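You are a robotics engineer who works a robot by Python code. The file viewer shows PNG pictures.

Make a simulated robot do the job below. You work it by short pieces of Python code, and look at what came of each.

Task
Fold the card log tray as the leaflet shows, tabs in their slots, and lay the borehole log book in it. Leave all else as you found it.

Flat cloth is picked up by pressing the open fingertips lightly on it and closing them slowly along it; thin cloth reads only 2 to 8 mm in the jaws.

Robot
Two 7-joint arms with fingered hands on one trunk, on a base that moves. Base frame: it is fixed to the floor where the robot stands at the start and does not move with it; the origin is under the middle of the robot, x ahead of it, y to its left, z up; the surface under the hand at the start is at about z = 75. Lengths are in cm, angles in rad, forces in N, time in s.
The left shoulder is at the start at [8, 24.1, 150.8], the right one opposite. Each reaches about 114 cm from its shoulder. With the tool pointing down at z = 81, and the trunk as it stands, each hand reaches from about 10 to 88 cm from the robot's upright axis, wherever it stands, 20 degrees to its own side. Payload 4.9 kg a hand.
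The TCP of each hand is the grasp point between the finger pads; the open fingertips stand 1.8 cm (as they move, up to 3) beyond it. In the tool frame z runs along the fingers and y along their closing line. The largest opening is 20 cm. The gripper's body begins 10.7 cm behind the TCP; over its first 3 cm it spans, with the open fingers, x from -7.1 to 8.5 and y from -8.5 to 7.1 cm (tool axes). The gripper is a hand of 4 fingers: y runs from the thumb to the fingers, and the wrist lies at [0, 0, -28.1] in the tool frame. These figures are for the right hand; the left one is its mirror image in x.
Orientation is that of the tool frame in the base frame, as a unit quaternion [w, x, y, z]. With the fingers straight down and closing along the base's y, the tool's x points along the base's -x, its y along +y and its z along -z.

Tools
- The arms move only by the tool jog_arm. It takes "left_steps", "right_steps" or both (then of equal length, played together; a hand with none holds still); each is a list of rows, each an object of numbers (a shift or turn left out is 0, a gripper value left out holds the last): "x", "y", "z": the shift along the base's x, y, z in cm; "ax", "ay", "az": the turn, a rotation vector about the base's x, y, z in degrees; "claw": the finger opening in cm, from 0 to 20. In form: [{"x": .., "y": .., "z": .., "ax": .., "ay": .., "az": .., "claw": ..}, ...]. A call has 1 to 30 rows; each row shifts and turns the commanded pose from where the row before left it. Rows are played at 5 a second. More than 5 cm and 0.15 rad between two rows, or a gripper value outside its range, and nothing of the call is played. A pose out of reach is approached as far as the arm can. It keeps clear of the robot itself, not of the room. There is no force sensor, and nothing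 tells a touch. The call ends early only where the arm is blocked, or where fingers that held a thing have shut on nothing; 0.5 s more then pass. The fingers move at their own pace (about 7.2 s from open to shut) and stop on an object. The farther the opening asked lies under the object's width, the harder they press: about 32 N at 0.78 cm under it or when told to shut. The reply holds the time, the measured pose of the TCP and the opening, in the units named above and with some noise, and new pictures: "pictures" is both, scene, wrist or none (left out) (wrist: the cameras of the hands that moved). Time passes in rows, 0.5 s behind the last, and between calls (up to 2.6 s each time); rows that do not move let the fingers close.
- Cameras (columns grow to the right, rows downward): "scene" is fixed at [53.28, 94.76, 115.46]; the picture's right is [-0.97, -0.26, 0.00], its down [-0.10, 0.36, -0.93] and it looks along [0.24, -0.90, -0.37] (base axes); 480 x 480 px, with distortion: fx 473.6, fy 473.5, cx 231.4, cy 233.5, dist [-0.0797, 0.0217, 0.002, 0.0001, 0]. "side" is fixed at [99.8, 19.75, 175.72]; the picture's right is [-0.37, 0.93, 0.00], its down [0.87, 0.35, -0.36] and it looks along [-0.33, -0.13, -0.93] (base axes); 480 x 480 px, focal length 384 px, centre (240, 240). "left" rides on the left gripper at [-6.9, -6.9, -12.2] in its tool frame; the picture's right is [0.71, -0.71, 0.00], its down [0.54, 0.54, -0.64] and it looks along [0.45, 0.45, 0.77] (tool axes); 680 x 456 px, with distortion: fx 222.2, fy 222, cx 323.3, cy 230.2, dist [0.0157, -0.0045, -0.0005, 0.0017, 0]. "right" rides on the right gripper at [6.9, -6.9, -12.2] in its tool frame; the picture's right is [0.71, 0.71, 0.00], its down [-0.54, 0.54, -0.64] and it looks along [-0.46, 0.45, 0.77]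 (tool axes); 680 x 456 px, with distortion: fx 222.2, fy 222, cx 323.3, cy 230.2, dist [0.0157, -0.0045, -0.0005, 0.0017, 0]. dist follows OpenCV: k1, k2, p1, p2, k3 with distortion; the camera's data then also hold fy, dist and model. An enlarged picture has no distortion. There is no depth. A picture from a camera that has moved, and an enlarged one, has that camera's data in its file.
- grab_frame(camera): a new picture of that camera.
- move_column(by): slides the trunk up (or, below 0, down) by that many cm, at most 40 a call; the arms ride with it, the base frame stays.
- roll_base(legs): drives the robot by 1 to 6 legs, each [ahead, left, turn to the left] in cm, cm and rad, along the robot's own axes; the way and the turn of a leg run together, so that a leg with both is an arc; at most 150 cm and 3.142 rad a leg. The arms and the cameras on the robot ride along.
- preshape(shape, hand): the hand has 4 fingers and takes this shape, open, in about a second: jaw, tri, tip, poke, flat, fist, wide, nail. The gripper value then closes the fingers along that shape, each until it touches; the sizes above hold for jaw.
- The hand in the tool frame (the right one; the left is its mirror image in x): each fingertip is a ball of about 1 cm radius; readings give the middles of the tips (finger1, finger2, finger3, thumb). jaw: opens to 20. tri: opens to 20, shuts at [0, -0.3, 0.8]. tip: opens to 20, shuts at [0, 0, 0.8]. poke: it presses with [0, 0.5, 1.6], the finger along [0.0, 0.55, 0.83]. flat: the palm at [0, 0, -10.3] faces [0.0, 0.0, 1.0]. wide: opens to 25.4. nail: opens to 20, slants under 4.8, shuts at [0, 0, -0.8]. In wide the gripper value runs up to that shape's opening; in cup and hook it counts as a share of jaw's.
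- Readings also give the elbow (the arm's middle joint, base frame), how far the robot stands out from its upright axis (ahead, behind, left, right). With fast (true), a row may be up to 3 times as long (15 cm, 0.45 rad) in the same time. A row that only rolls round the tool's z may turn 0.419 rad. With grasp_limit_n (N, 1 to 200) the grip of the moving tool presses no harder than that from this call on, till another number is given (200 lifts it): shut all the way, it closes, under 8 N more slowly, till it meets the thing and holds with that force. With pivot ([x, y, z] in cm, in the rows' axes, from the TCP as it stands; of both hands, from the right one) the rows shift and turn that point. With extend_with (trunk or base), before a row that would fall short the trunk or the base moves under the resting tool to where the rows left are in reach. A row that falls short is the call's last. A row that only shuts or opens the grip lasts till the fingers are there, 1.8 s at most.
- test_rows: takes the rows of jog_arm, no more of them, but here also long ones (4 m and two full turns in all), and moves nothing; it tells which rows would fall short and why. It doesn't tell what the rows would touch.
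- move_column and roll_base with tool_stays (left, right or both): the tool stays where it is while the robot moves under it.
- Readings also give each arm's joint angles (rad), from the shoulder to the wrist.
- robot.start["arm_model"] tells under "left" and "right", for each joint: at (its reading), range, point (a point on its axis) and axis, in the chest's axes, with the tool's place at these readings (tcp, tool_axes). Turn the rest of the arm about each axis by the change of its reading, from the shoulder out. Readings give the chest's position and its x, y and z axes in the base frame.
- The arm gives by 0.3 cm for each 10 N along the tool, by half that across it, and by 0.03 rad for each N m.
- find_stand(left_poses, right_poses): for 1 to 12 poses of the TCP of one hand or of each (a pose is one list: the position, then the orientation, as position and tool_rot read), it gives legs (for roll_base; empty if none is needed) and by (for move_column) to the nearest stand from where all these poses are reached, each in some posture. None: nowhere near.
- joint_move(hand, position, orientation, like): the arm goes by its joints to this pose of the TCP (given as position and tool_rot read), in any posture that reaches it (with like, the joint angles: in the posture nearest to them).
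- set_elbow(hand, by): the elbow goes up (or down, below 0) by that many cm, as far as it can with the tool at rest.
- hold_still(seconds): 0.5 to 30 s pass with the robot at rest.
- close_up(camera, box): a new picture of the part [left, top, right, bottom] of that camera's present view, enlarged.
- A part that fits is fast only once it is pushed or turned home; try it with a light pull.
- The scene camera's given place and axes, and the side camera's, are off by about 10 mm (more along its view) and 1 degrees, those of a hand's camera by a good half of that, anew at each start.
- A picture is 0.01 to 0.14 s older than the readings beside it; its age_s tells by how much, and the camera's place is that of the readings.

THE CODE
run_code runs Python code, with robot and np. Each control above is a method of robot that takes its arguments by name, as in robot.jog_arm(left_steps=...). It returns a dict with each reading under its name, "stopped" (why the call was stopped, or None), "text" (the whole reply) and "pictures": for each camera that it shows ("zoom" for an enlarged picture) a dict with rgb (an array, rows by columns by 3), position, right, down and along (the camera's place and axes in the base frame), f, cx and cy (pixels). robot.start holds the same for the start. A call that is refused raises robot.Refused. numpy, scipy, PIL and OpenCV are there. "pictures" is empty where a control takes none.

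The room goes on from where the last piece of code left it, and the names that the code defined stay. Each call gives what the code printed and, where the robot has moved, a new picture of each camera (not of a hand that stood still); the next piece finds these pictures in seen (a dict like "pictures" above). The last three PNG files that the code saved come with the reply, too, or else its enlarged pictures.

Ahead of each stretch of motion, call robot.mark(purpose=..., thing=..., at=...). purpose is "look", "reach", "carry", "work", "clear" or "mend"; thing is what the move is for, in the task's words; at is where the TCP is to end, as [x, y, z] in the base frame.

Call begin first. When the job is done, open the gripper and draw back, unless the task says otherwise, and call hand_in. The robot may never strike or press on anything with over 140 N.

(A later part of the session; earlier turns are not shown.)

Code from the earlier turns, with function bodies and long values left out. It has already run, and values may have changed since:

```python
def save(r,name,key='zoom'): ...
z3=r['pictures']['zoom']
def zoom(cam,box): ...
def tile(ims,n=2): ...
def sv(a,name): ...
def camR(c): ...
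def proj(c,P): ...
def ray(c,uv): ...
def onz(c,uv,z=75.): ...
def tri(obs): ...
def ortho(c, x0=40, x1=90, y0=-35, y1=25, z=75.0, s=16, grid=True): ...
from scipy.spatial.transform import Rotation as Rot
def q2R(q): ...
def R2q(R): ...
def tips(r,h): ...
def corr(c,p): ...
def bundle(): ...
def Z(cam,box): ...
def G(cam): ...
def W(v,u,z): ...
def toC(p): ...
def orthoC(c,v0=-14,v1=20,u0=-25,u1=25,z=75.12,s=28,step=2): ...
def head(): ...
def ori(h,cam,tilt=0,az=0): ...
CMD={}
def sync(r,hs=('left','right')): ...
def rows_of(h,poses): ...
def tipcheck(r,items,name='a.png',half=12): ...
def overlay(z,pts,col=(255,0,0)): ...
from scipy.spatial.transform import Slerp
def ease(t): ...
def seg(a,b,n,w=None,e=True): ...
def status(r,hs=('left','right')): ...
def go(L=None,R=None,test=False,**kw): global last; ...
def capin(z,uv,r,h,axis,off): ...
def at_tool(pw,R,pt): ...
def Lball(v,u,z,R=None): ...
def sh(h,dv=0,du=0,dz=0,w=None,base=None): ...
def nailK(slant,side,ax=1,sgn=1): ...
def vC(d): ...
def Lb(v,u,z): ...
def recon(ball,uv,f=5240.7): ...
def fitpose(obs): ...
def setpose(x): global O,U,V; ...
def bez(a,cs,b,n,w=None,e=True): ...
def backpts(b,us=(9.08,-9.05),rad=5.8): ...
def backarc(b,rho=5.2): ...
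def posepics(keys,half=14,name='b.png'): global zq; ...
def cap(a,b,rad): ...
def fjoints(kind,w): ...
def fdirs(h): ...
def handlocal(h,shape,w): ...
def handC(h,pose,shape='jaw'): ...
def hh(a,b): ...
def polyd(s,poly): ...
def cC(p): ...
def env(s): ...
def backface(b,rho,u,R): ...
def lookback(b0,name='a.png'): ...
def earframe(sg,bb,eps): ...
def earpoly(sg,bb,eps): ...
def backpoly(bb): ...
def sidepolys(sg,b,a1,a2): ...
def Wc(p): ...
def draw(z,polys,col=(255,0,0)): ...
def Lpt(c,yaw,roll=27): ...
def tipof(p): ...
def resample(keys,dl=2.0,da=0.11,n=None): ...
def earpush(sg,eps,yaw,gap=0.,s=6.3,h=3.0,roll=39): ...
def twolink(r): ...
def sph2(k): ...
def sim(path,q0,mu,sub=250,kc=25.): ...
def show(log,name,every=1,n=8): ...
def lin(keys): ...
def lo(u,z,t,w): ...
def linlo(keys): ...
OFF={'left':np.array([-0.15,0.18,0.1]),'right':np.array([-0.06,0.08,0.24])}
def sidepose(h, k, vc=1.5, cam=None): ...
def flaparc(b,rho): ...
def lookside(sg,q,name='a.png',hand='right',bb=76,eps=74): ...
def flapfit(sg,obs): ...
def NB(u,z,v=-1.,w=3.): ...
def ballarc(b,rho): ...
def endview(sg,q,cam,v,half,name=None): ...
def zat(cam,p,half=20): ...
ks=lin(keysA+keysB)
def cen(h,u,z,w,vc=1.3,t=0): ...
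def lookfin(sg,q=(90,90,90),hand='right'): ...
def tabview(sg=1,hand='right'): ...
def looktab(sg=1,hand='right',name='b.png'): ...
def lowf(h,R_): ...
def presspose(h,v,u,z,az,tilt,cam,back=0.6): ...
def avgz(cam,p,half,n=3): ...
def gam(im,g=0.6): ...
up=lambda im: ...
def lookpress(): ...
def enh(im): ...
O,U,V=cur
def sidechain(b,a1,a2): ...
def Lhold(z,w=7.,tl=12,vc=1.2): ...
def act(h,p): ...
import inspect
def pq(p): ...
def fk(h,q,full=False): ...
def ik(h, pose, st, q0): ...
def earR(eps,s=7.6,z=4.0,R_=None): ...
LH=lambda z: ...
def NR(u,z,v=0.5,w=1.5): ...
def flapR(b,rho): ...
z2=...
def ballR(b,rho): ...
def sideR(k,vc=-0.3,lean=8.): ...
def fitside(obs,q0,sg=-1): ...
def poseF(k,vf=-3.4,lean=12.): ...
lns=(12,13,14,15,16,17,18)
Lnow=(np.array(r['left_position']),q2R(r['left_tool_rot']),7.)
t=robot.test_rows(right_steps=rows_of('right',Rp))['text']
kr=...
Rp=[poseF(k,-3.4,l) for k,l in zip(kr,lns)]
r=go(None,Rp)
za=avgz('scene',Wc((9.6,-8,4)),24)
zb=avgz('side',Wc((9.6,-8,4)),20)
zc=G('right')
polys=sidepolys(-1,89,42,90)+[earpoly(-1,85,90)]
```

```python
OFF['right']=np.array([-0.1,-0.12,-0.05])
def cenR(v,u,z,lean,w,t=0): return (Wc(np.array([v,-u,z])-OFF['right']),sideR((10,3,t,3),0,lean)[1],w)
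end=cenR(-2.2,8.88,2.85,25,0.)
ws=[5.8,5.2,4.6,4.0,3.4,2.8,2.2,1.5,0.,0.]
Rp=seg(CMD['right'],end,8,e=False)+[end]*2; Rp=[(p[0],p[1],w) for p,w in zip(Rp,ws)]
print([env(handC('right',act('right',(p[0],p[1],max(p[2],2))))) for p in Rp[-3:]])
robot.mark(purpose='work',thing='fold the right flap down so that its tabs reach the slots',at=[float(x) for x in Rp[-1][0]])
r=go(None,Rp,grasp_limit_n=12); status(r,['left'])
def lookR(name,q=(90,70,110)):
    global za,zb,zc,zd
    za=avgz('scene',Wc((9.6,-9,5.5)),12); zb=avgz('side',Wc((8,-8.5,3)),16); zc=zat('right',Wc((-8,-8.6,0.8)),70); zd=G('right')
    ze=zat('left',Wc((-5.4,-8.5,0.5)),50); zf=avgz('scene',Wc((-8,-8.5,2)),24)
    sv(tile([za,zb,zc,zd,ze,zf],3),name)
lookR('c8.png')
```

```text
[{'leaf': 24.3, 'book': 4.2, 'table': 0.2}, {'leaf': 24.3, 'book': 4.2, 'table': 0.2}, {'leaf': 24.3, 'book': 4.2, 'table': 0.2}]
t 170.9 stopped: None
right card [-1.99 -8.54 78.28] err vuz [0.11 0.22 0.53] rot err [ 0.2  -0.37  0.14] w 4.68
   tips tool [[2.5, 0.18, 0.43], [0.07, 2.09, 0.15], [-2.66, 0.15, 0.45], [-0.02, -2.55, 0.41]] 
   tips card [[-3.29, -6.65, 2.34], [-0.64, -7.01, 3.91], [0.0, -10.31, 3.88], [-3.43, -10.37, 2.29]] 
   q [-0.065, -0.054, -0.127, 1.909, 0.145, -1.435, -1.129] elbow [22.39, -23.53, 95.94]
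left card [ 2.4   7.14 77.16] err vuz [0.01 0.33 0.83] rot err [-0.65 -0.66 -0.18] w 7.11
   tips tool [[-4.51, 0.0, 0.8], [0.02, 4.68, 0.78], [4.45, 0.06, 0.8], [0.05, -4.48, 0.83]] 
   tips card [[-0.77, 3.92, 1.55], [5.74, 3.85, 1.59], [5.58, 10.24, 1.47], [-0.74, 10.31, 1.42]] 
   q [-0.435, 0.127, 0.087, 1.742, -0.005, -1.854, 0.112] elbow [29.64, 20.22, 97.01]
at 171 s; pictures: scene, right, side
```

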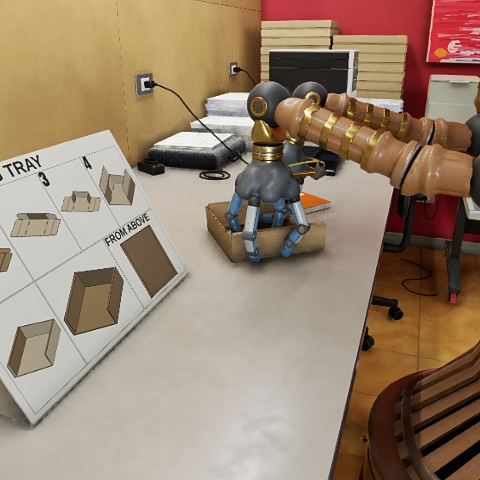

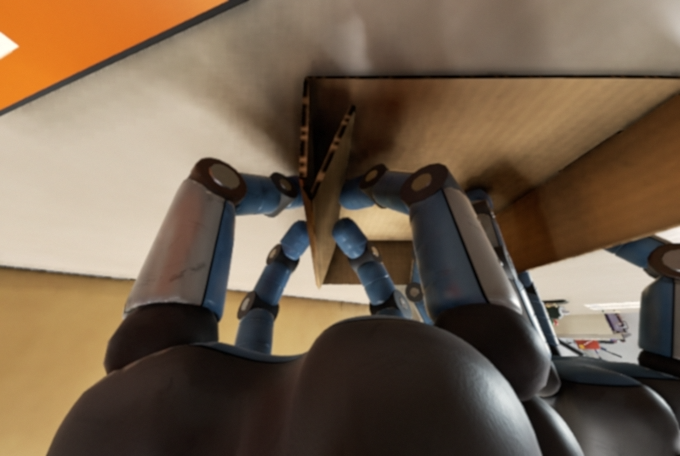

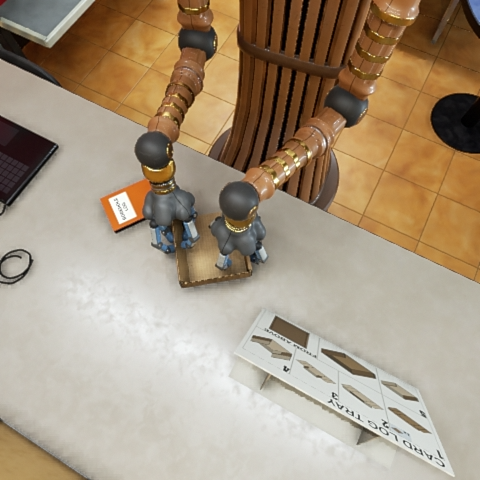

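View /workdir/runs/start0/c8.png

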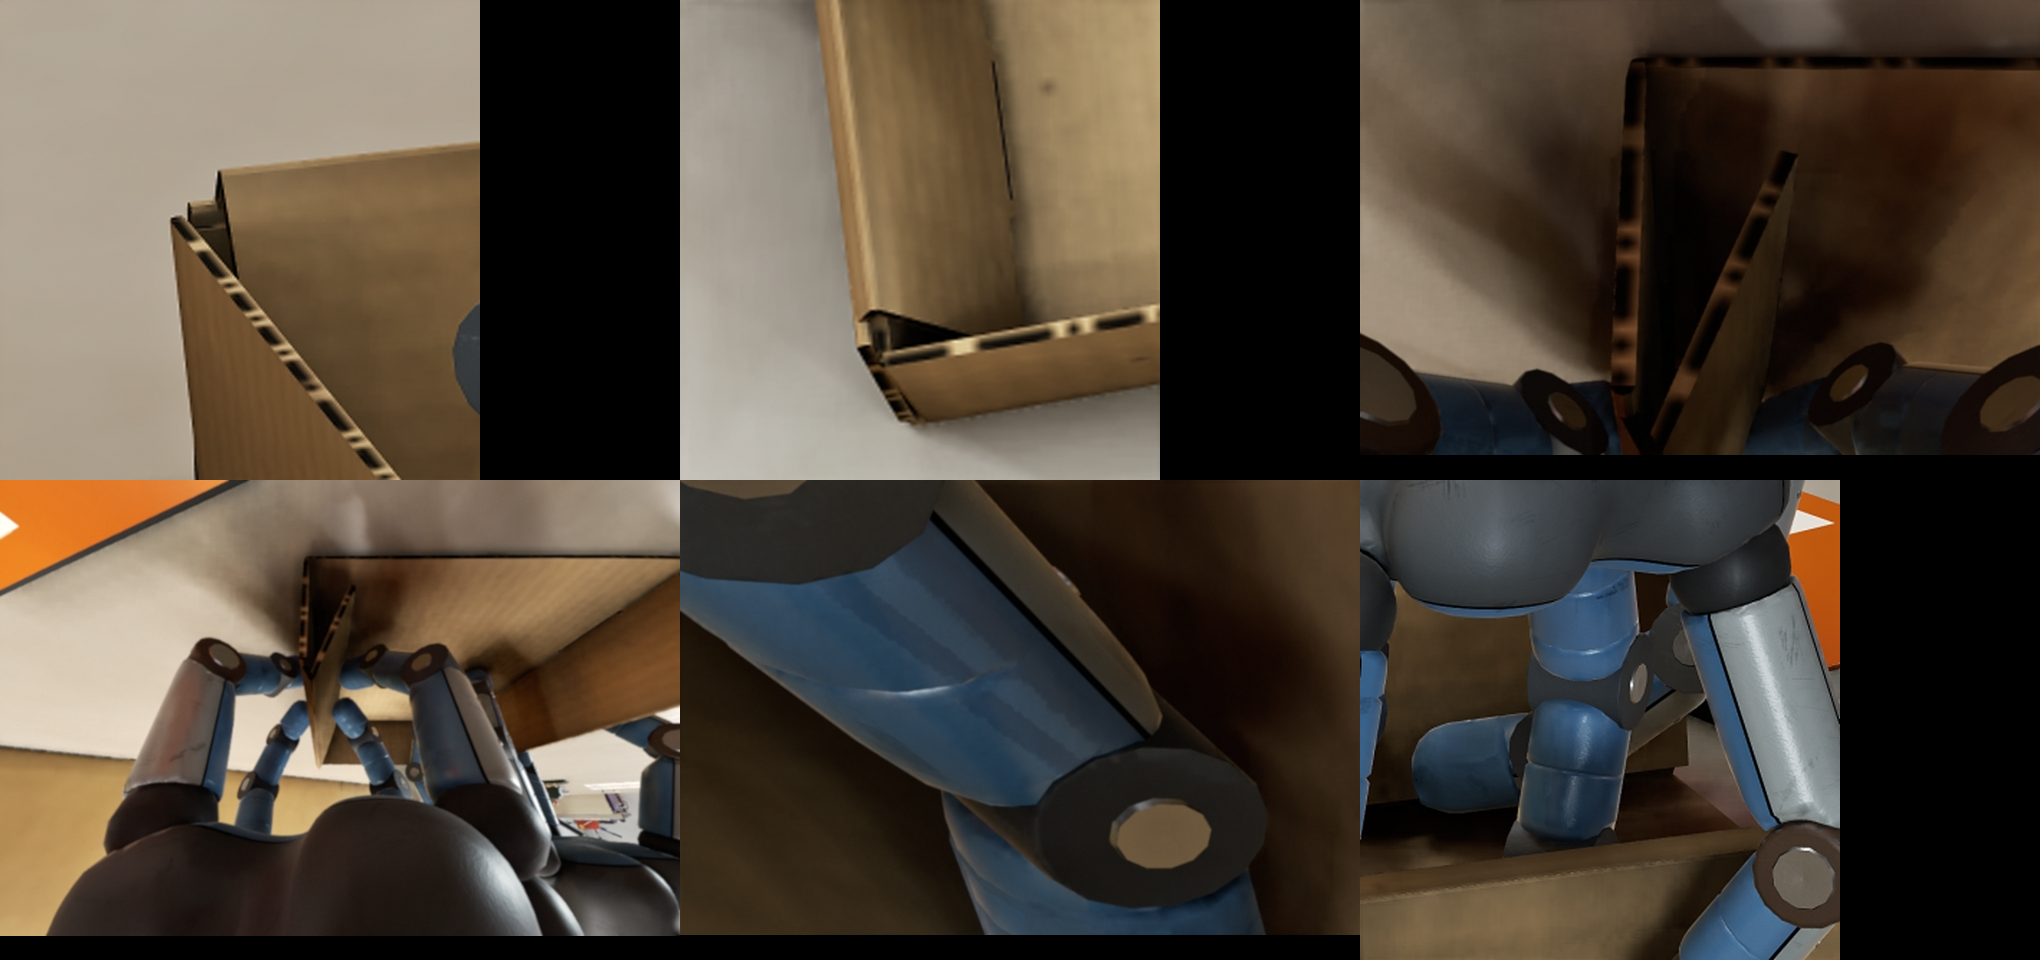

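```python
e2=sh('right',du=-0.25,dz=0.1,w=0.)
Rp=seg(CMD['right'],e2,3)+[e2]*3
r=go(None,Rp,grasp_limit_n=35); status(r,['left'])
lookR('c9.png')
```

```text
t 172.6 stopped: None
right card [-2.09 -8.88 77.94] err vuz [0.01 0.13 0.09] rot err [-0.05 -0.36  0.21] w 4.52
   tips tool [[2.24, 0.02, 0.31], [0.4, 1.61, -0.21], [-1.99, -0.04, 0.19], [-0.03, -2.1, 0.18]] 
   tips card [[-3.38, -7.29, 2.13], [-1.41, -7.46, 3.64], [-0.76, -10.31, 3.51], [-3.33, -10.4, 2.31]] 
   q [-0.063, -0.056, -0.126, 1.904, 0.143, -1.433, -1.136] elbow [22.39, -23.53, 95.94]
left card [ 2.35  7.16 77.23] err vuz [-0.05  0.35  0.9 ] rot err [-0.7  -0.41 -0.02] w 6.92
   tips tool [[-4.47, 0.12, 0.82], [0.05, 4.38, 0.87], [4.45, 0.06, 0.8], [-0.02, -4.35, 0.78]] 
   tips card [[-0.7, 3.88, 1.61], [5.5, 4.11, 1.55], [5.51, 10.28, 1.54], [-0.77, 10.19, 1.56]] 
   q [-0.435, 0.129, 0.087, 1.74, 0.0, -1.859, 0.112] elbow [29.55, 20.32, 97.17]
at 173 s; pictures: scene, right, side
```

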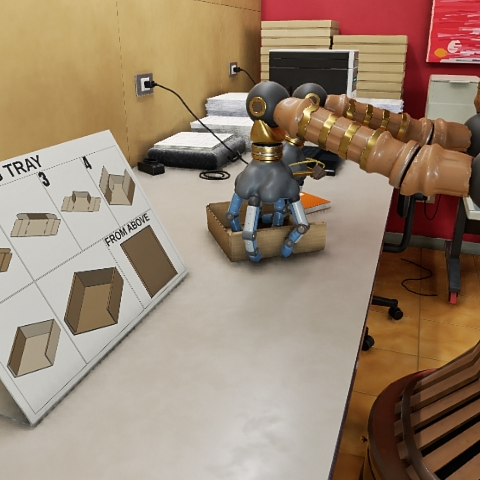

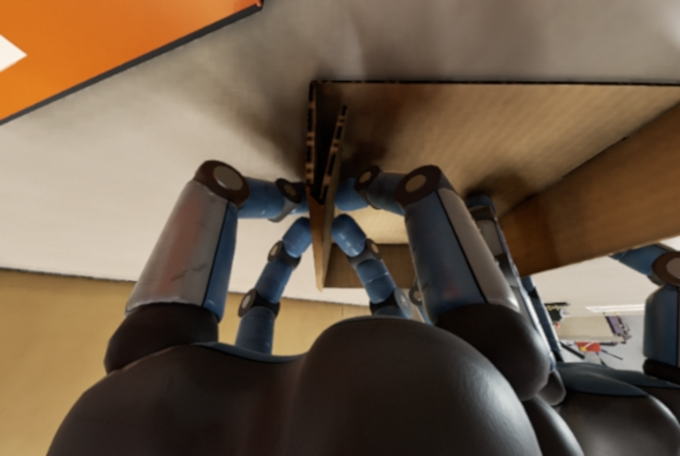

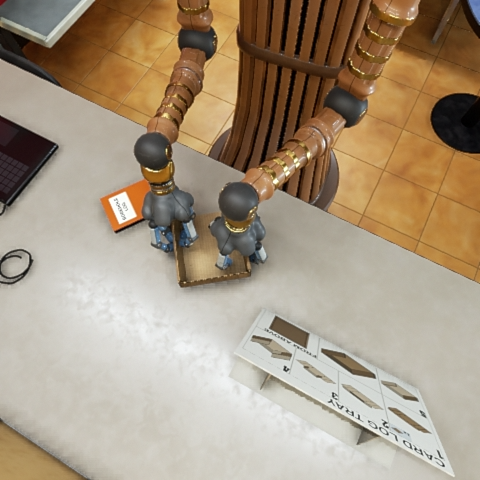

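View /workdir/runs/start0/c9.png

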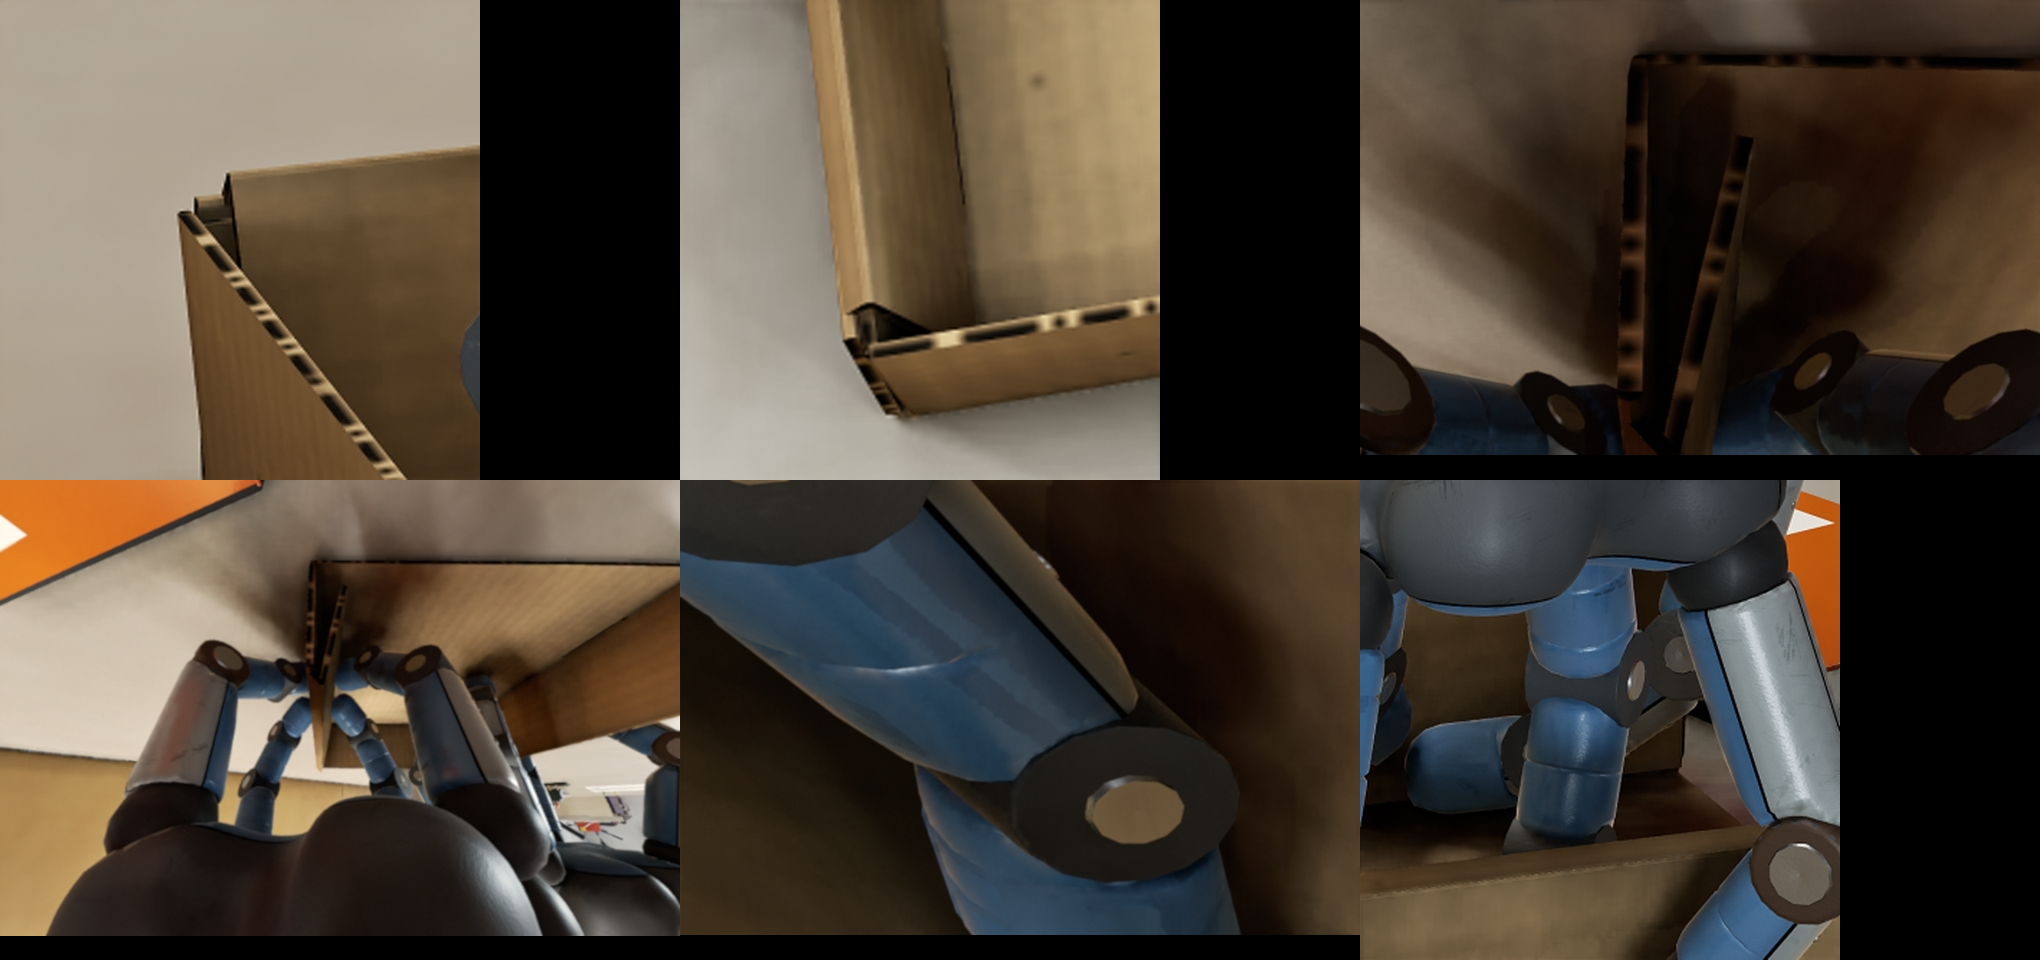

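```python
e1=sh('right',dz=0.15,w=4.85); e2=sh('right',dz=-0.15,w=0.)
Rp=[e1]*3+seg(e1,e2,4)+[e2]*3
r=go(None,Rp,grasp_limit_n=30); status(r,['left'])
lookR('c10.png')
```

```text
t 176.2 stopped: None
right card [-2.13 -9.34 77.73] err vuz [-0.03 -0.33  0.03] rot err [-0.01 -0.33 -0.01] w 2.66
   tips tool [[2.31, 0.03, 0.4], [0.29, 1.93, 0.56], [-1.18, -0.22, 0.36], [-0.07, -1.28, 0.43]] 
   tips card [[-3.42, -7.68, 1.82], [-0.84, -7.77, 2.86], [-1.36, -10.33, 2.85], [-2.72, -10.29, 2.13]] 
   q [-0.059, -0.052, -0.122, 1.901, 0.143, -1.433, -1.141] elbow [22.51, -23.27, 96.13]
left card [ 2.33  7.18 77.23] err vuz [-0.07  0.38  0.9 ] rot err [-0.61 -0.34 -0.02] w 6.99
   tips tool [[-4.44, 0.04, 0.81], [0.01, 4.49, 0.83], [4.5, 0.0, 0.9], [0.0, -4.55, 0.73]] 
   tips card [[-0.76, 3.98, 1.61], [5.53, 4.03, 1.59], [5.48, 10.38, 1.44], [-0.92, 10.37, 1.61]] 
   q [-0.435, 0.129, 0.087, 1.742, -0.002, -1.859, 0.113] elbow [29.75, 20.27, 97.11]
at 176 s; pictures: scene, right, side
```

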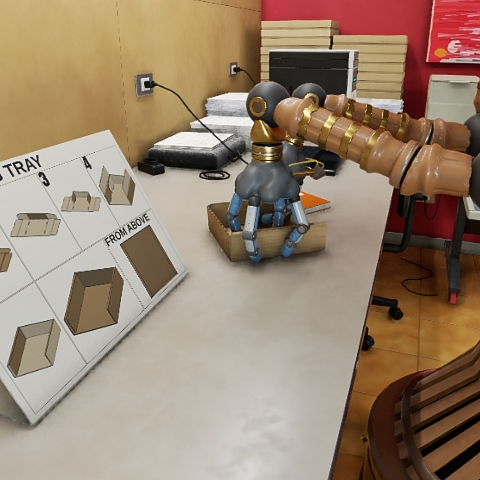

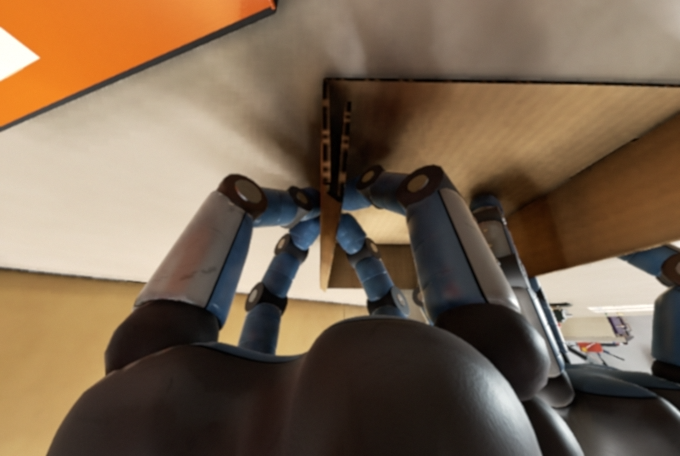

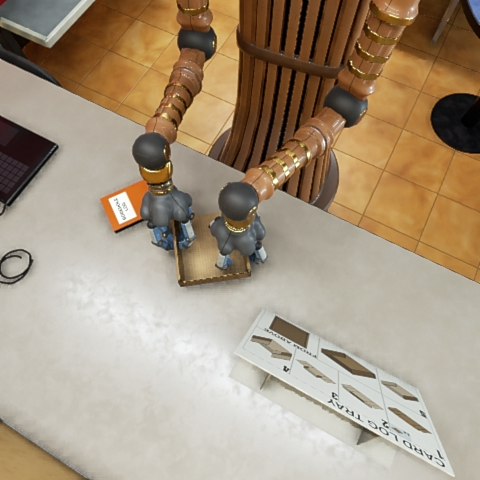

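View /workdir/runs/start0/c10.png

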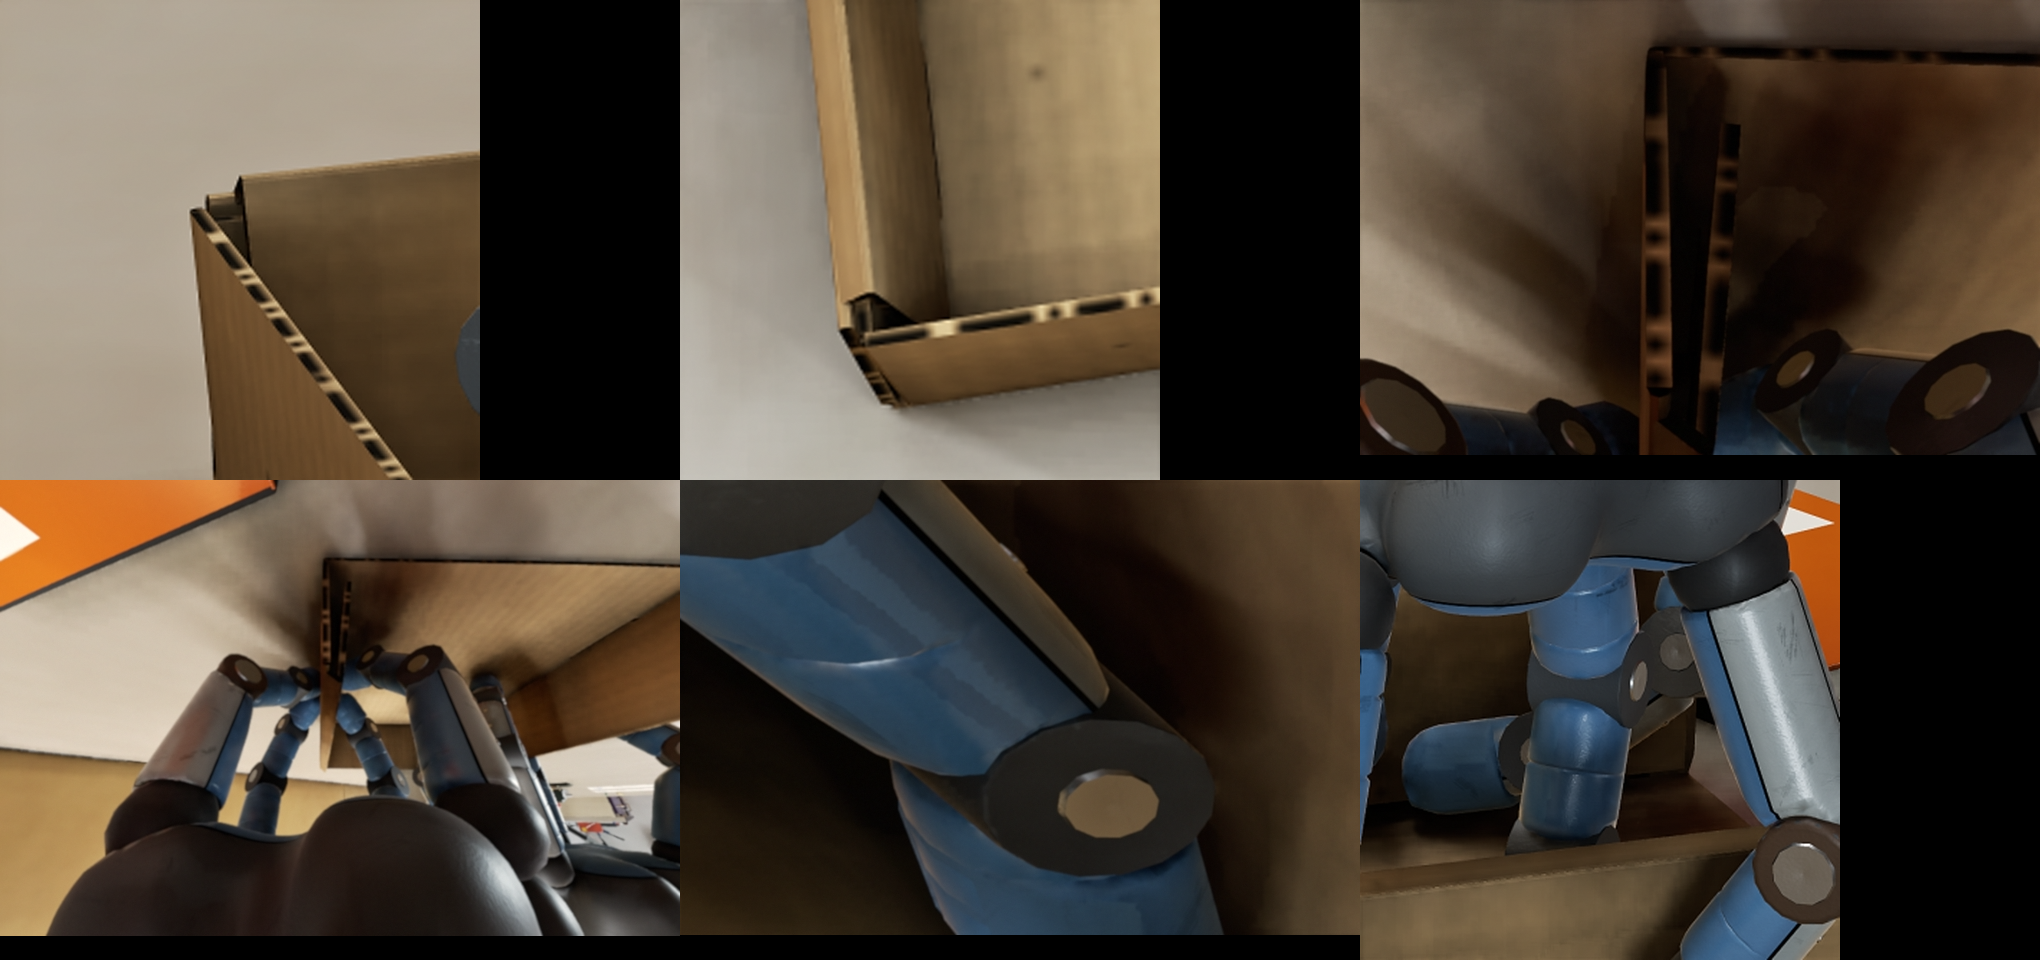

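```python
def onv(z,uv,v):
    dirn=z['along']+np.array(z['right'])*(uv[0]-z['cx'])/z['f']+np.array(z['down'])*(uv[1]-z['cy'])/z['f']
    o=cC(z['position']); dd=vC(dirn); return o+dd*(v-o[0])/dd[0]
print(cC(zc['position']),zc['f'])
for uv,v in(((297,52),-10.3),((298,388),-10.3),((371,124),-9.58),((347,440),-9.9)): print(onv(zc,uv,v-0.5).round(2))
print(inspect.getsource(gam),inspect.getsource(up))
z1=zat('right',Wc((-9,-8.8,0.8)),40)
sv(tile([gam(z1['rgb']) if 0 else (255*(z1['rgb']/255.)**0.5).astype(np.uint8),zat('side',Wc((5,-8.8,1)),12),zat('left',Wc((-8,-8.8,1)),60)],3),'c11.png')
```

```text
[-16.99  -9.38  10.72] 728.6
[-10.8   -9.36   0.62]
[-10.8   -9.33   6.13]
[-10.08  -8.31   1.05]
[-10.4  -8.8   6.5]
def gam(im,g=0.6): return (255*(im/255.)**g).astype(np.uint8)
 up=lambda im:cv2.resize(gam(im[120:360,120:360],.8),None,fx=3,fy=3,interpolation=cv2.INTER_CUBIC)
at 176 s; pictures: none, as the robot has not moved
```

View /workdir/runs/start0/c11.png

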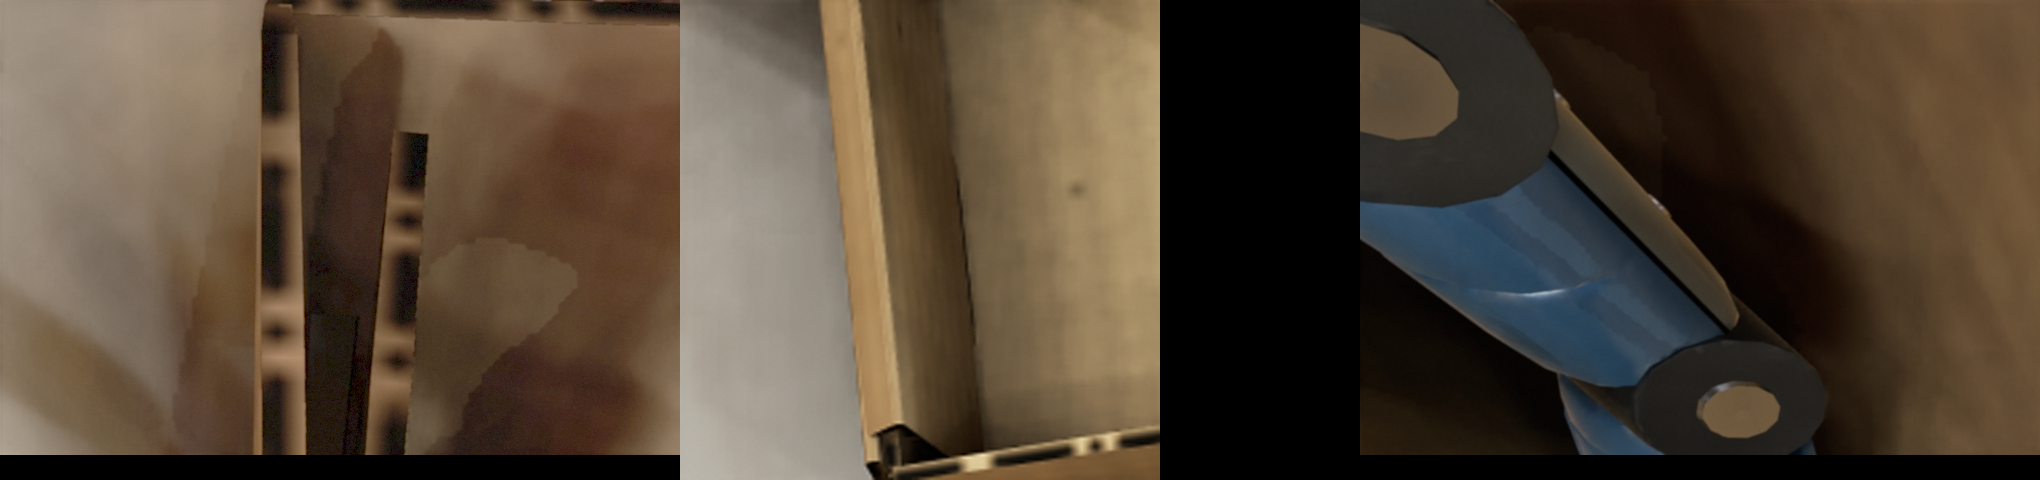

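```python
e1=sh('right',du=0.05,w=3.05); e2=sh('right',du=0.05,w=0.)
Rp=[e1]*2+[e2]*4
r=go(None,Rp,grasp_limit_n=30); status(r,['left'])
z1=zat('right',Wc((-9.5,-8.8,1.5)),55)
sv(tile([gam(z1['rgb'],.5),zat('side',Wc((5,-8.8,1)),12),up(avgz('scene',Wc((9.2,-9,6)),12))],3),'c12.png')
```

```text
t 178.2 stopped: None
right card [-2.12 -9.3  77.68] err vuz [-0.02 -0.34 -0.02] rot err [-0.2  -0.17 -0.15] w 2.62
   tips tool [[1.59, 0.44, 0.08], [0.33, 1.54, 0.32], [-1.15, -0.31, 0.27], [-0.07, -1.28, 0.43]] 
   tips card [[-2.82, -7.87, 2.41], [-1.21, -7.98, 2.9], [-1.48, -10.34, 2.84], [-2.72, -10.26, 2.08]] 
   q [-0.061, -0.054, -0.122, 1.901, 0.138, -1.431, -1.136] elbow [22.17, -23.18, 96.05]
left card [ 2.35  7.18 77.26] err vuz [-0.05  0.37  0.93] rot err [-0.93 -0.3  -0.02] w 6.94
   tips tool [[-4.44, 0.04, 0.81], [-0.01, 4.55, 0.85], [4.5, 0.0, 0.9], [0.0, -4.55, 0.73]] 
   tips card [[-0.74, 3.98, 1.67], [5.58, 3.97, 1.6], [5.5, 10.37, 1.44], [-0.9, 10.36, 1.64]] 
   q [-0.435, 0.129, 0.089, 1.744, 0.002, -1.859, 0.112] elbow [29.25, 20.45, 97.09]
Traceback (most recent call last):
  File "code109", line 6, in <module>
    sv(tile([gam(z1['rgb'],.5),zat('side',Wc((5,-8.8,1)),12),up(avgz('scene',Wc((9.2,-9,6)),12))],3),'c12.png')
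                                                             ~~^^^^^^^^^^^^^^^^^^^^^^^^^^^^^^^^^
  File "code64", line 7, in <lambda>
    up=lambda im:cv2.resize(gam(im[120:360,120:360],.8),None,fx=3,fy=3,interpolation=cv2.INTER_CUBIC)
                                ~~^^^^^^^^^^^^^^^^^
KeyError: (slice(120, 360, None), slice(120, 360, None))
at 178 s; pictures: scene, side, 649_zoom.png, 650_zoom.png, 651_zoom.png
```

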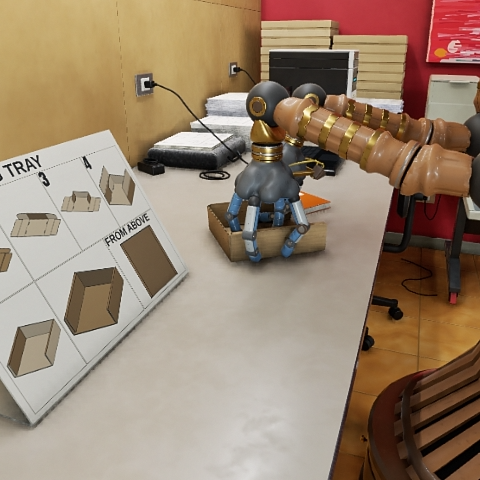

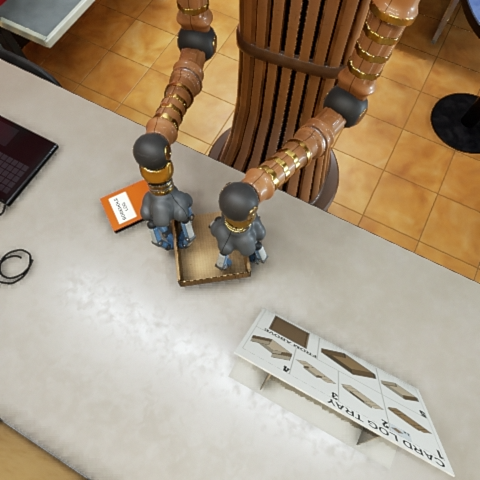

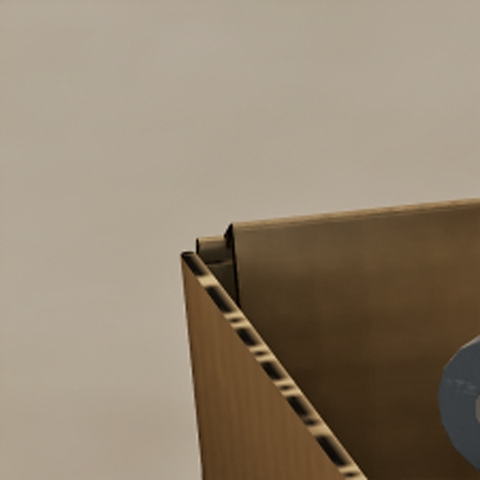

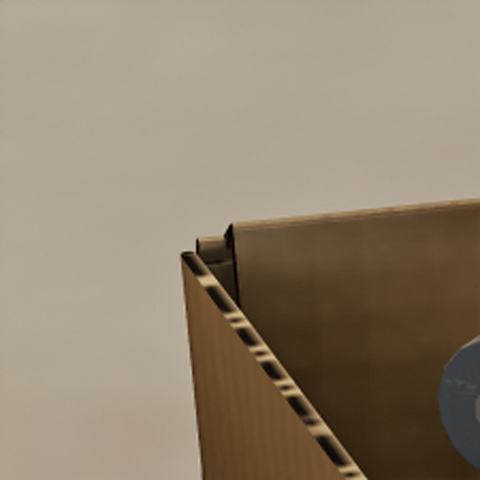

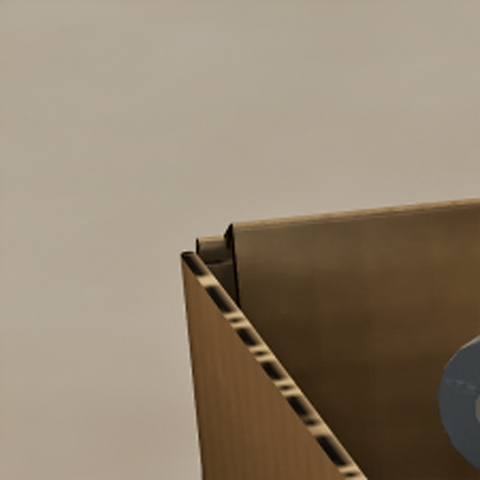

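View /workdir/runs/start0/c12.png

```text
The path /workdir/runs/start0/c12.png does not exist. Please provide a valid path.
```

```python
def lookR2(name):
    global z1,z2,z3
    z1=zat('right',Wc((-9.5,-8.8,1.5)),60); z2=avgz('side',Wc((6,-8.8,2)),14); z3=avgz('scene',Wc((9.2,-9,6)),12)
    sv(tile([gam(z1['rgb'],.5),z2,up(z3['rgb'])],3),name)
lookR2('c12.png')
```

```text
at 178 s; pictures: none, as the robot has not moved
```

View /workdir/runs/start0/c12.png

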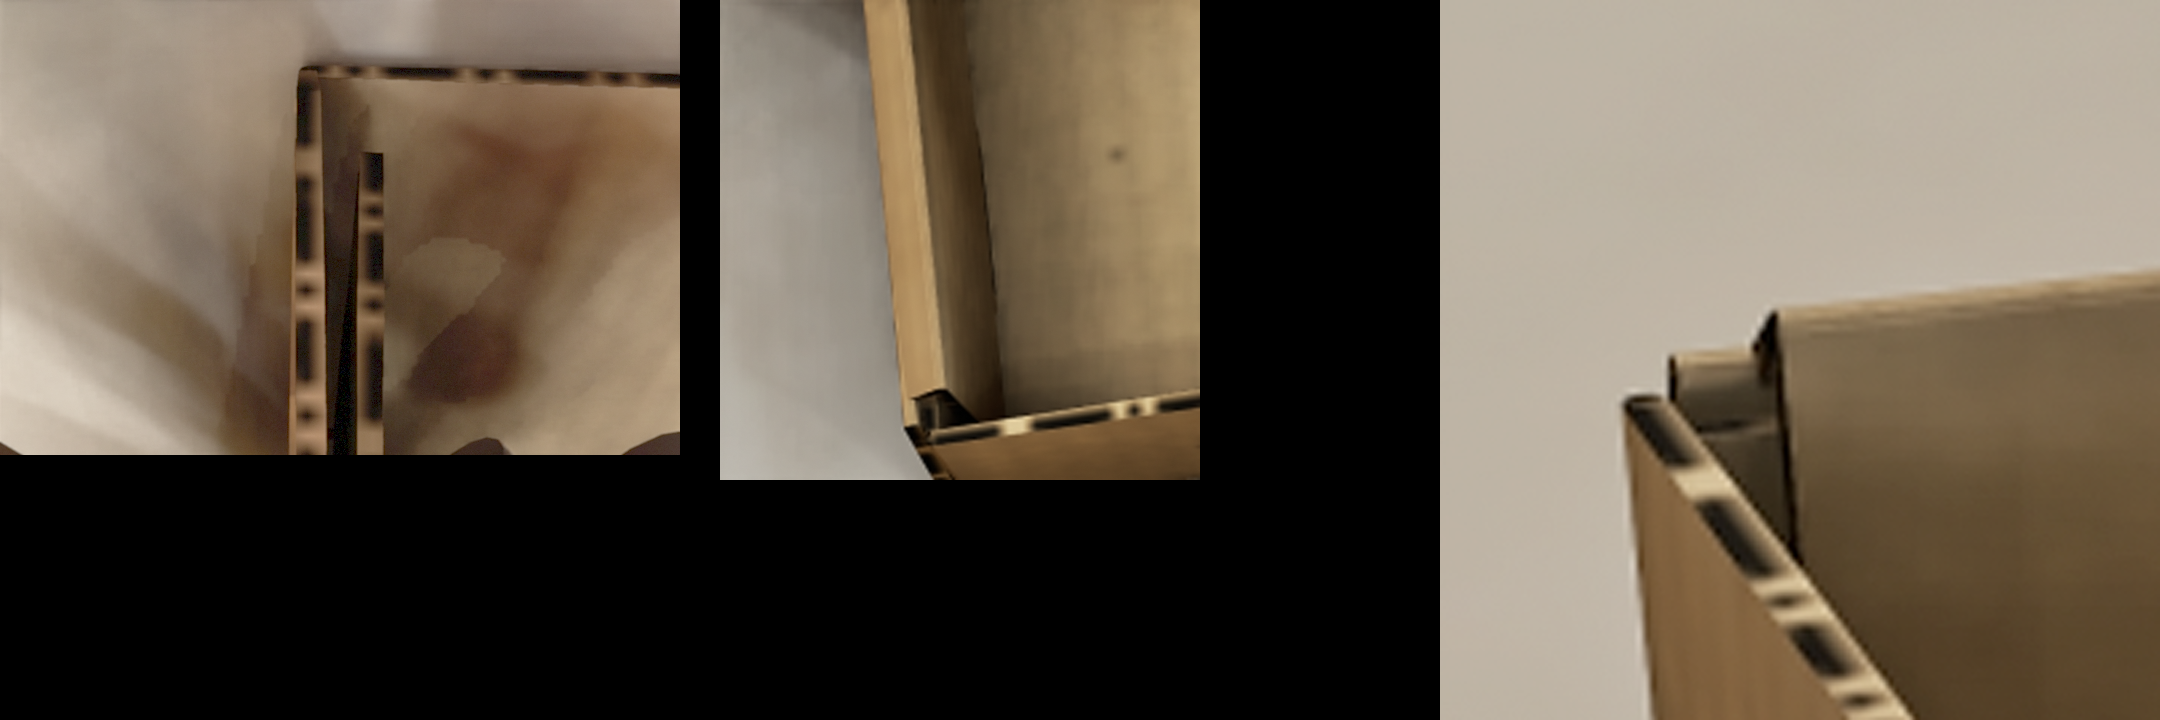

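```python
Rnow=(np.array(r['right_position']),q2R(r['right_tool_rot']),2.0); aR=handC('right',Rnow)
st=(12.2,-.15,0,140.8)
for cam in (135,225,180):
  for tilt,az in((0,0),(8,90),(8,45),(12,60),(15,90)):
    out=[]
    for v in (4,5,6,7):
        p=(Wc((v,-8.9,8.2)),ori('left',cam,tilt,az),1.5); a=handC('left',p); out.append(hh(a,aR))
    q,e=ik('left',p,st,np.array(r['left_joint angles']))
    print(cam,tilt,az,out,round(e,2),q.round(2))
```

```text
135 0 0 [(-2.57, 0, 4), (-1.59, 0, 4), (-0.6, 0, 4), (0.39, 0, 4)] 0.0 [-0.39  0.52 -0.09  1.32  0.05 -1.85 -0.54]
135 8 90 [(-2.18, 0, 4), (-1.22, 0, 4), (-0.27, 0, 4), (0.64, 0, 4)] 0.0 [-0.38  0.44 -0.05  1.44  0.1  -1.77 -0.57]
135 8 45 [(-1.54, 0, 4), (-0.68, 0, 4), (0.25, 0, 4), (1.21, 0, 4)] 0.0 [-0.37  0.5  -0.03  1.35  0.16 -1.83 -0.58]
135 12 60 [(-1.48, 0, 4), (-0.5, 0, 4), (0.49, 0, 4), (1.42, 0, 4)] 0.0 [-0.36  0.46 -0.01  1.41  0.2  -1.78 -0.6 ]
135 15 90 [(-2.18, 0, 4), (-1.21, 0, 4), (-0.23, 0, 4), (0.76, 0, 4)] 0.0 [-0.37  0.38 -0.01  1.52  0.16 -1.69 -0.6 ]
225 0 0 [(-2.57, 3, 4), (-1.59, 3, 4), (-0.6, 3, 4), (0.39, 3, 4)] 0.0 [-0.58  0.53  0.21  1.32 -0.11 -1.84  0.92]
225 8 90 [(-2.18, 3, 4), (-1.22, 3, 4), (-0.27, 3, 4), (0.64, 3, 4)] 0.0 [-0.58  0.45  0.23  1.44 -0.01 -1.77  0.91]
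225 8 45 [(-1.54, 3, 4), (-0.68, 3, 4), (0.25, 3, 4), (1.21, 3, 4)] 0.0 [-0.56  0.51  0.26  1.35  0.01 -1.83  0.88]
225 12 60 [(-1.48, 3, 4), (-0.5, 3, 4), (0.49, 3, 4), (1.42, 3, 4)] 0.0 [-0.56  0.47  0.28  1.41  0.08 -1.8   0.87]
225 15 90 [(-2.18, 3, 4), (-1.21, 3, 4), (-0.23, 3, 4), (0.76, 3, 4)] 0.0 [-0.57  0.38  0.24  1.52  0.08 -1.7   0.89]
180 0 0 [(-1.92, 5, 4), (-1.22, 5, 4), (-0.69, 5, 4), (-0.05, 5, 4)] 0.0 [-0.49  0.52  0.06  1.32 -0.03 -1.85  0.19]
180 8 90 [(-1.39, 5, 4), (-0.94, 5, 4), (-0.43, 5, 4), (0.18, 5, 4)] 0.0 [-0.48  0.44  0.09  1.44  0.05 -1.77  0.17]
180 8 45 [(-0.35, 3, 1), (0.46, 5, 4), (1.05, 5, 4), (1.52, 5, 4)] 0.0 [-0.47  0.5   0.11  1.35  0.09 -1.83  0.15]
180 12 60 [(-0.5, 3, 1), (0.37, 3, 1), (1.25, 3, 1), (1.48, 5, 4)] 0.0 [-0.46  0.46  0.13  1.41  0.14 -1.79  0.14]
180 15 90 [(-1.07, 3, 1), (-0.44, 5, 4), (0.04, 5, 4), (0.45, 5, 4)] 0.0 [-0.47  0.38  0.11  1.52  0.12 -1.7   0.15]
at 178 s; pictures: none, as the robot has not moved
```

```python
def pressL(v,u,z,cam=90,tilt=12,az=80,w=1.5):
    # (v,u,z): middle of the nail edges of the finger pair on the +U side
    R_=ori('left',cam,tilt,az); ds=sorted(fdirs('left'),key=lambda d:-(R_@d)@U)[:2]
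    pt=(ds[0]+ds[1])/2*(w/2+1.18)+[0,0,1.95]
    return (at_tool(Wc(np.array([v,u,z])-OFF['left']),R_,pt),R_,w)
for v in (5,5.5,6,6.5): print(v,hh(handC('left',act('left',pressL(v,-8.65,6.2))),aR))
Lt=pressL(6.0,-8.65,7.5)
a0=tuple(CMD['left']); sl=Slerp([0,1],Rot.from_matrix([a0[1],Lt[1]]))
keysL=[a0,sh('left',du=0.4,dz=2.2),(sh('left',du=0.7,dz=6.)[0],sl(0.08).as_matrix(),7.),(Wc((3.8,5,10.5)),sl(0.3).as_matrix(),7.),(Wc((6.3,-2,11)),sl(0.72).as_matrix(),7.),Lt]
Lp=resample(keysL,1.9,0.11); w_=7.; out=[]
for i,p in enumerate(Lp):
    wc=7. if i<3 else 1.5; w_=max(wc,w_-0.5); out.append((p[0],p[1],wc)); a=handC('left',act('left',(p[0],p[1],w_)))
    print(i,cC(p[0]).round(1),w_,hh(a,aR),min(polyd(a,q).min() for q in sidepolys(1,90,90,90)).round(2),min(polyd(a,q).min() for q in sidepolys(-1,90,58,120)+[backpoly(85)]).round(2),env(a)['leaf'])
Lp=out
print(robot.test_rows(left_steps=rows_of('left',Lp))['text'][:60])
```

```text
5 (0.08, 0, 1)
5.5 (0.49, 0, 1)
6 (0.93, 0, 1)
6.5 (1.36, 0, 1)
0 [2.4 7.  2.4] 7.0 (4.36, 4, 4) 0.03 1.74 12.1
1 [2.4 7.2 3.6] 7.0 (4.62, 4, 4) 0.23 2.32 12.5
2 [2.4 7.4 5.1] 7.0 (4.58, 0, 4) 0.29 3.13 13.0
3 [2.4 7.5 6.7] 6.5 (4.49, 0, 4) 0.08 4.05 13.6
4 [2.4 7.4 8.1] 6.0 (4.6, 0, 4) 0.29 4.24 14.0
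5 [2.8 6.8 9.3] 5.5 (4.6, 0, 4) 1.34 4.25 13.8
6 [ 3.4  5.7 10.2] 5.0 (4.48, 0, 4) 2.07 4.27 13.2
7 [ 4.   4.7 10.6] 4.5 (4.5, 0, 4) 2.4 4.23 12.7
8 [ 4.5  3.6 10.7] 4.0 (4.55, 0, 4) 2.98 4.17 12.4
9 [ 5.   2.4 10.8] 3.5 (4.56, 0, 4) 3.97 4.08 12.5
10 [ 5.4  1.2 10.9] 3.0 (4.42, 1, 1) 5.1 3.97 12.8
11 [ 5.9 -0.1 11. ] 2.5 (4.05, 1, 1) 6.2 3.91 13.6
12 [ 6.2 -1.5 11. ] 2.0 (3.69, 1, 4) 7.35 3.88 14.6
13 [ 6.4 -2.9 11. ] 1.5 (3.32, 1, 4) 8.54 3.87 14.7
14 [ 6.5 -4.5 10.7] 1.5 (2.69, 1, 4) 9.49 3.68 14.6
15 [ 6.5 -6.1 10.4] 1.5 (2.25, 1, 4) 10.47 2.7 14.9
16 [ 6.4 -7.5 10.1] 1.5 (1.96, 0, 1) 11.57 2.04 15.3
17 [ 6.3 -8.9  9.8] 1.5 (1.77, 0, 1) 12.67 1.55 16.0
18 [ 6.2 -9.9  9.5] 1.5 (1.56, 0, 1) 13.03 1.06 16.4
every row is in reach
left fingertips at the last pose, as n
at 178 s; pictures: scene, side
```

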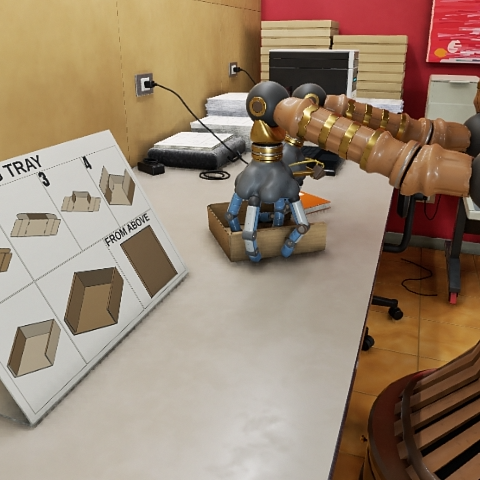

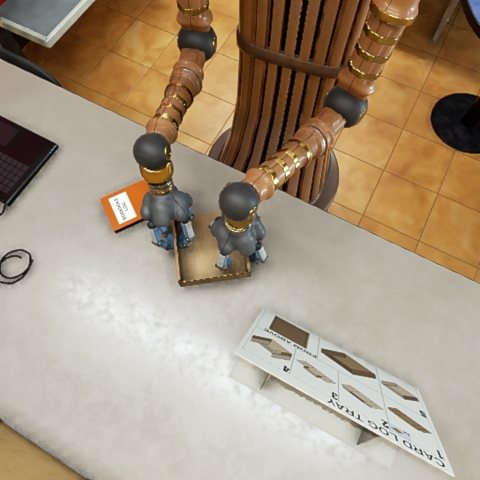

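```python
keysL=[a0,sh('left',du=0.5,dz=2.2),(sh('left',du=1.3,dz=6.)[0],sl(0.08).as_matrix(),7.),(Wc((3.8,5.5,10.5)),sl(0.3).as_matrix(),7.),(Wc((6.3,-2,11)),sl(0.72).as_matrix(),7.),Lt]
Lp=[(p[0],p[1],7. if i<4 else 1.5) for i,p in enumerate(resample(keysL,1.9,0.11))]
robot.mark(purpose='reach',thing='spine of the right wall of the card log tray',at=[float(x) for x in Lt[0]])
r=go(Lp,None); status(r,['right'])
def lookR3(name):
    global z1,z2,z3,z4,z5
    z1=zat('right',Wc((-9.5,-8.8,1.5)),60); z2=avgz('side',Wc((7,-8.8,6)),16); z3=avgz('scene',Wc((8.2,-9,6.3)),12); z4=zat('left',Wc((5,-8.5,0.4)),35); z5=G('left')
    sv(tile([gam(z1['rgb'],.5),z2,z3,gam(z4['rgb'],.7),z5,zat('right',Wc((6,-9,6.5)),30)],3),name)
lookR3('c13.png')
```

```text
t 182.6 stopped: None
left card [ 6.1  -9.59 84.51] err vuz [-0.14  0.36  0.14] rot err [ 0.23 -0.09  0.19] w 1.45
   tips tool [[-1.79, -0.06, 0.81], [-0.02, 1.69, 0.82], [1.69, 0.03, 0.84], [-0.03, -1.7, 0.79]] 
   tips card [[4.84, -8.47, 8.64], [4.87, -10.91, 9.14], [7.25, -10.95, 9.05], [7.24, -8.55, 8.6]] 
   q [-0.328, 0.424, -0.113, 1.503, 0.19, -1.765, -1.321] elbow [41.41, 16.48, 101.77]
right card [-2.21 -9.03 77.91] err vuz [-0.11 -0.07  0.21] rot err [-0.07 -0.08 -0.11] w 2.63
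   tips tool [[1.76, 0.19, 0.26], [0.27, 1.58, 0.48], [-1.15, -0.31, 0.27], [-0.07, -1.28, 0.43]] 
   tips card [[-3.1, -7.65, 2.35], [-1.16, -7.73, 3.01], [-1.56, -10.07, 3.07], [-2.8, -9.99, 2.31]] 
   q [-0.061, -0.058, -0.124, 1.908, 0.14, -1.436, -1.134] elbow [22.53, -23.6, 96.03]
at 183 s; pictures: scene, left, side
```

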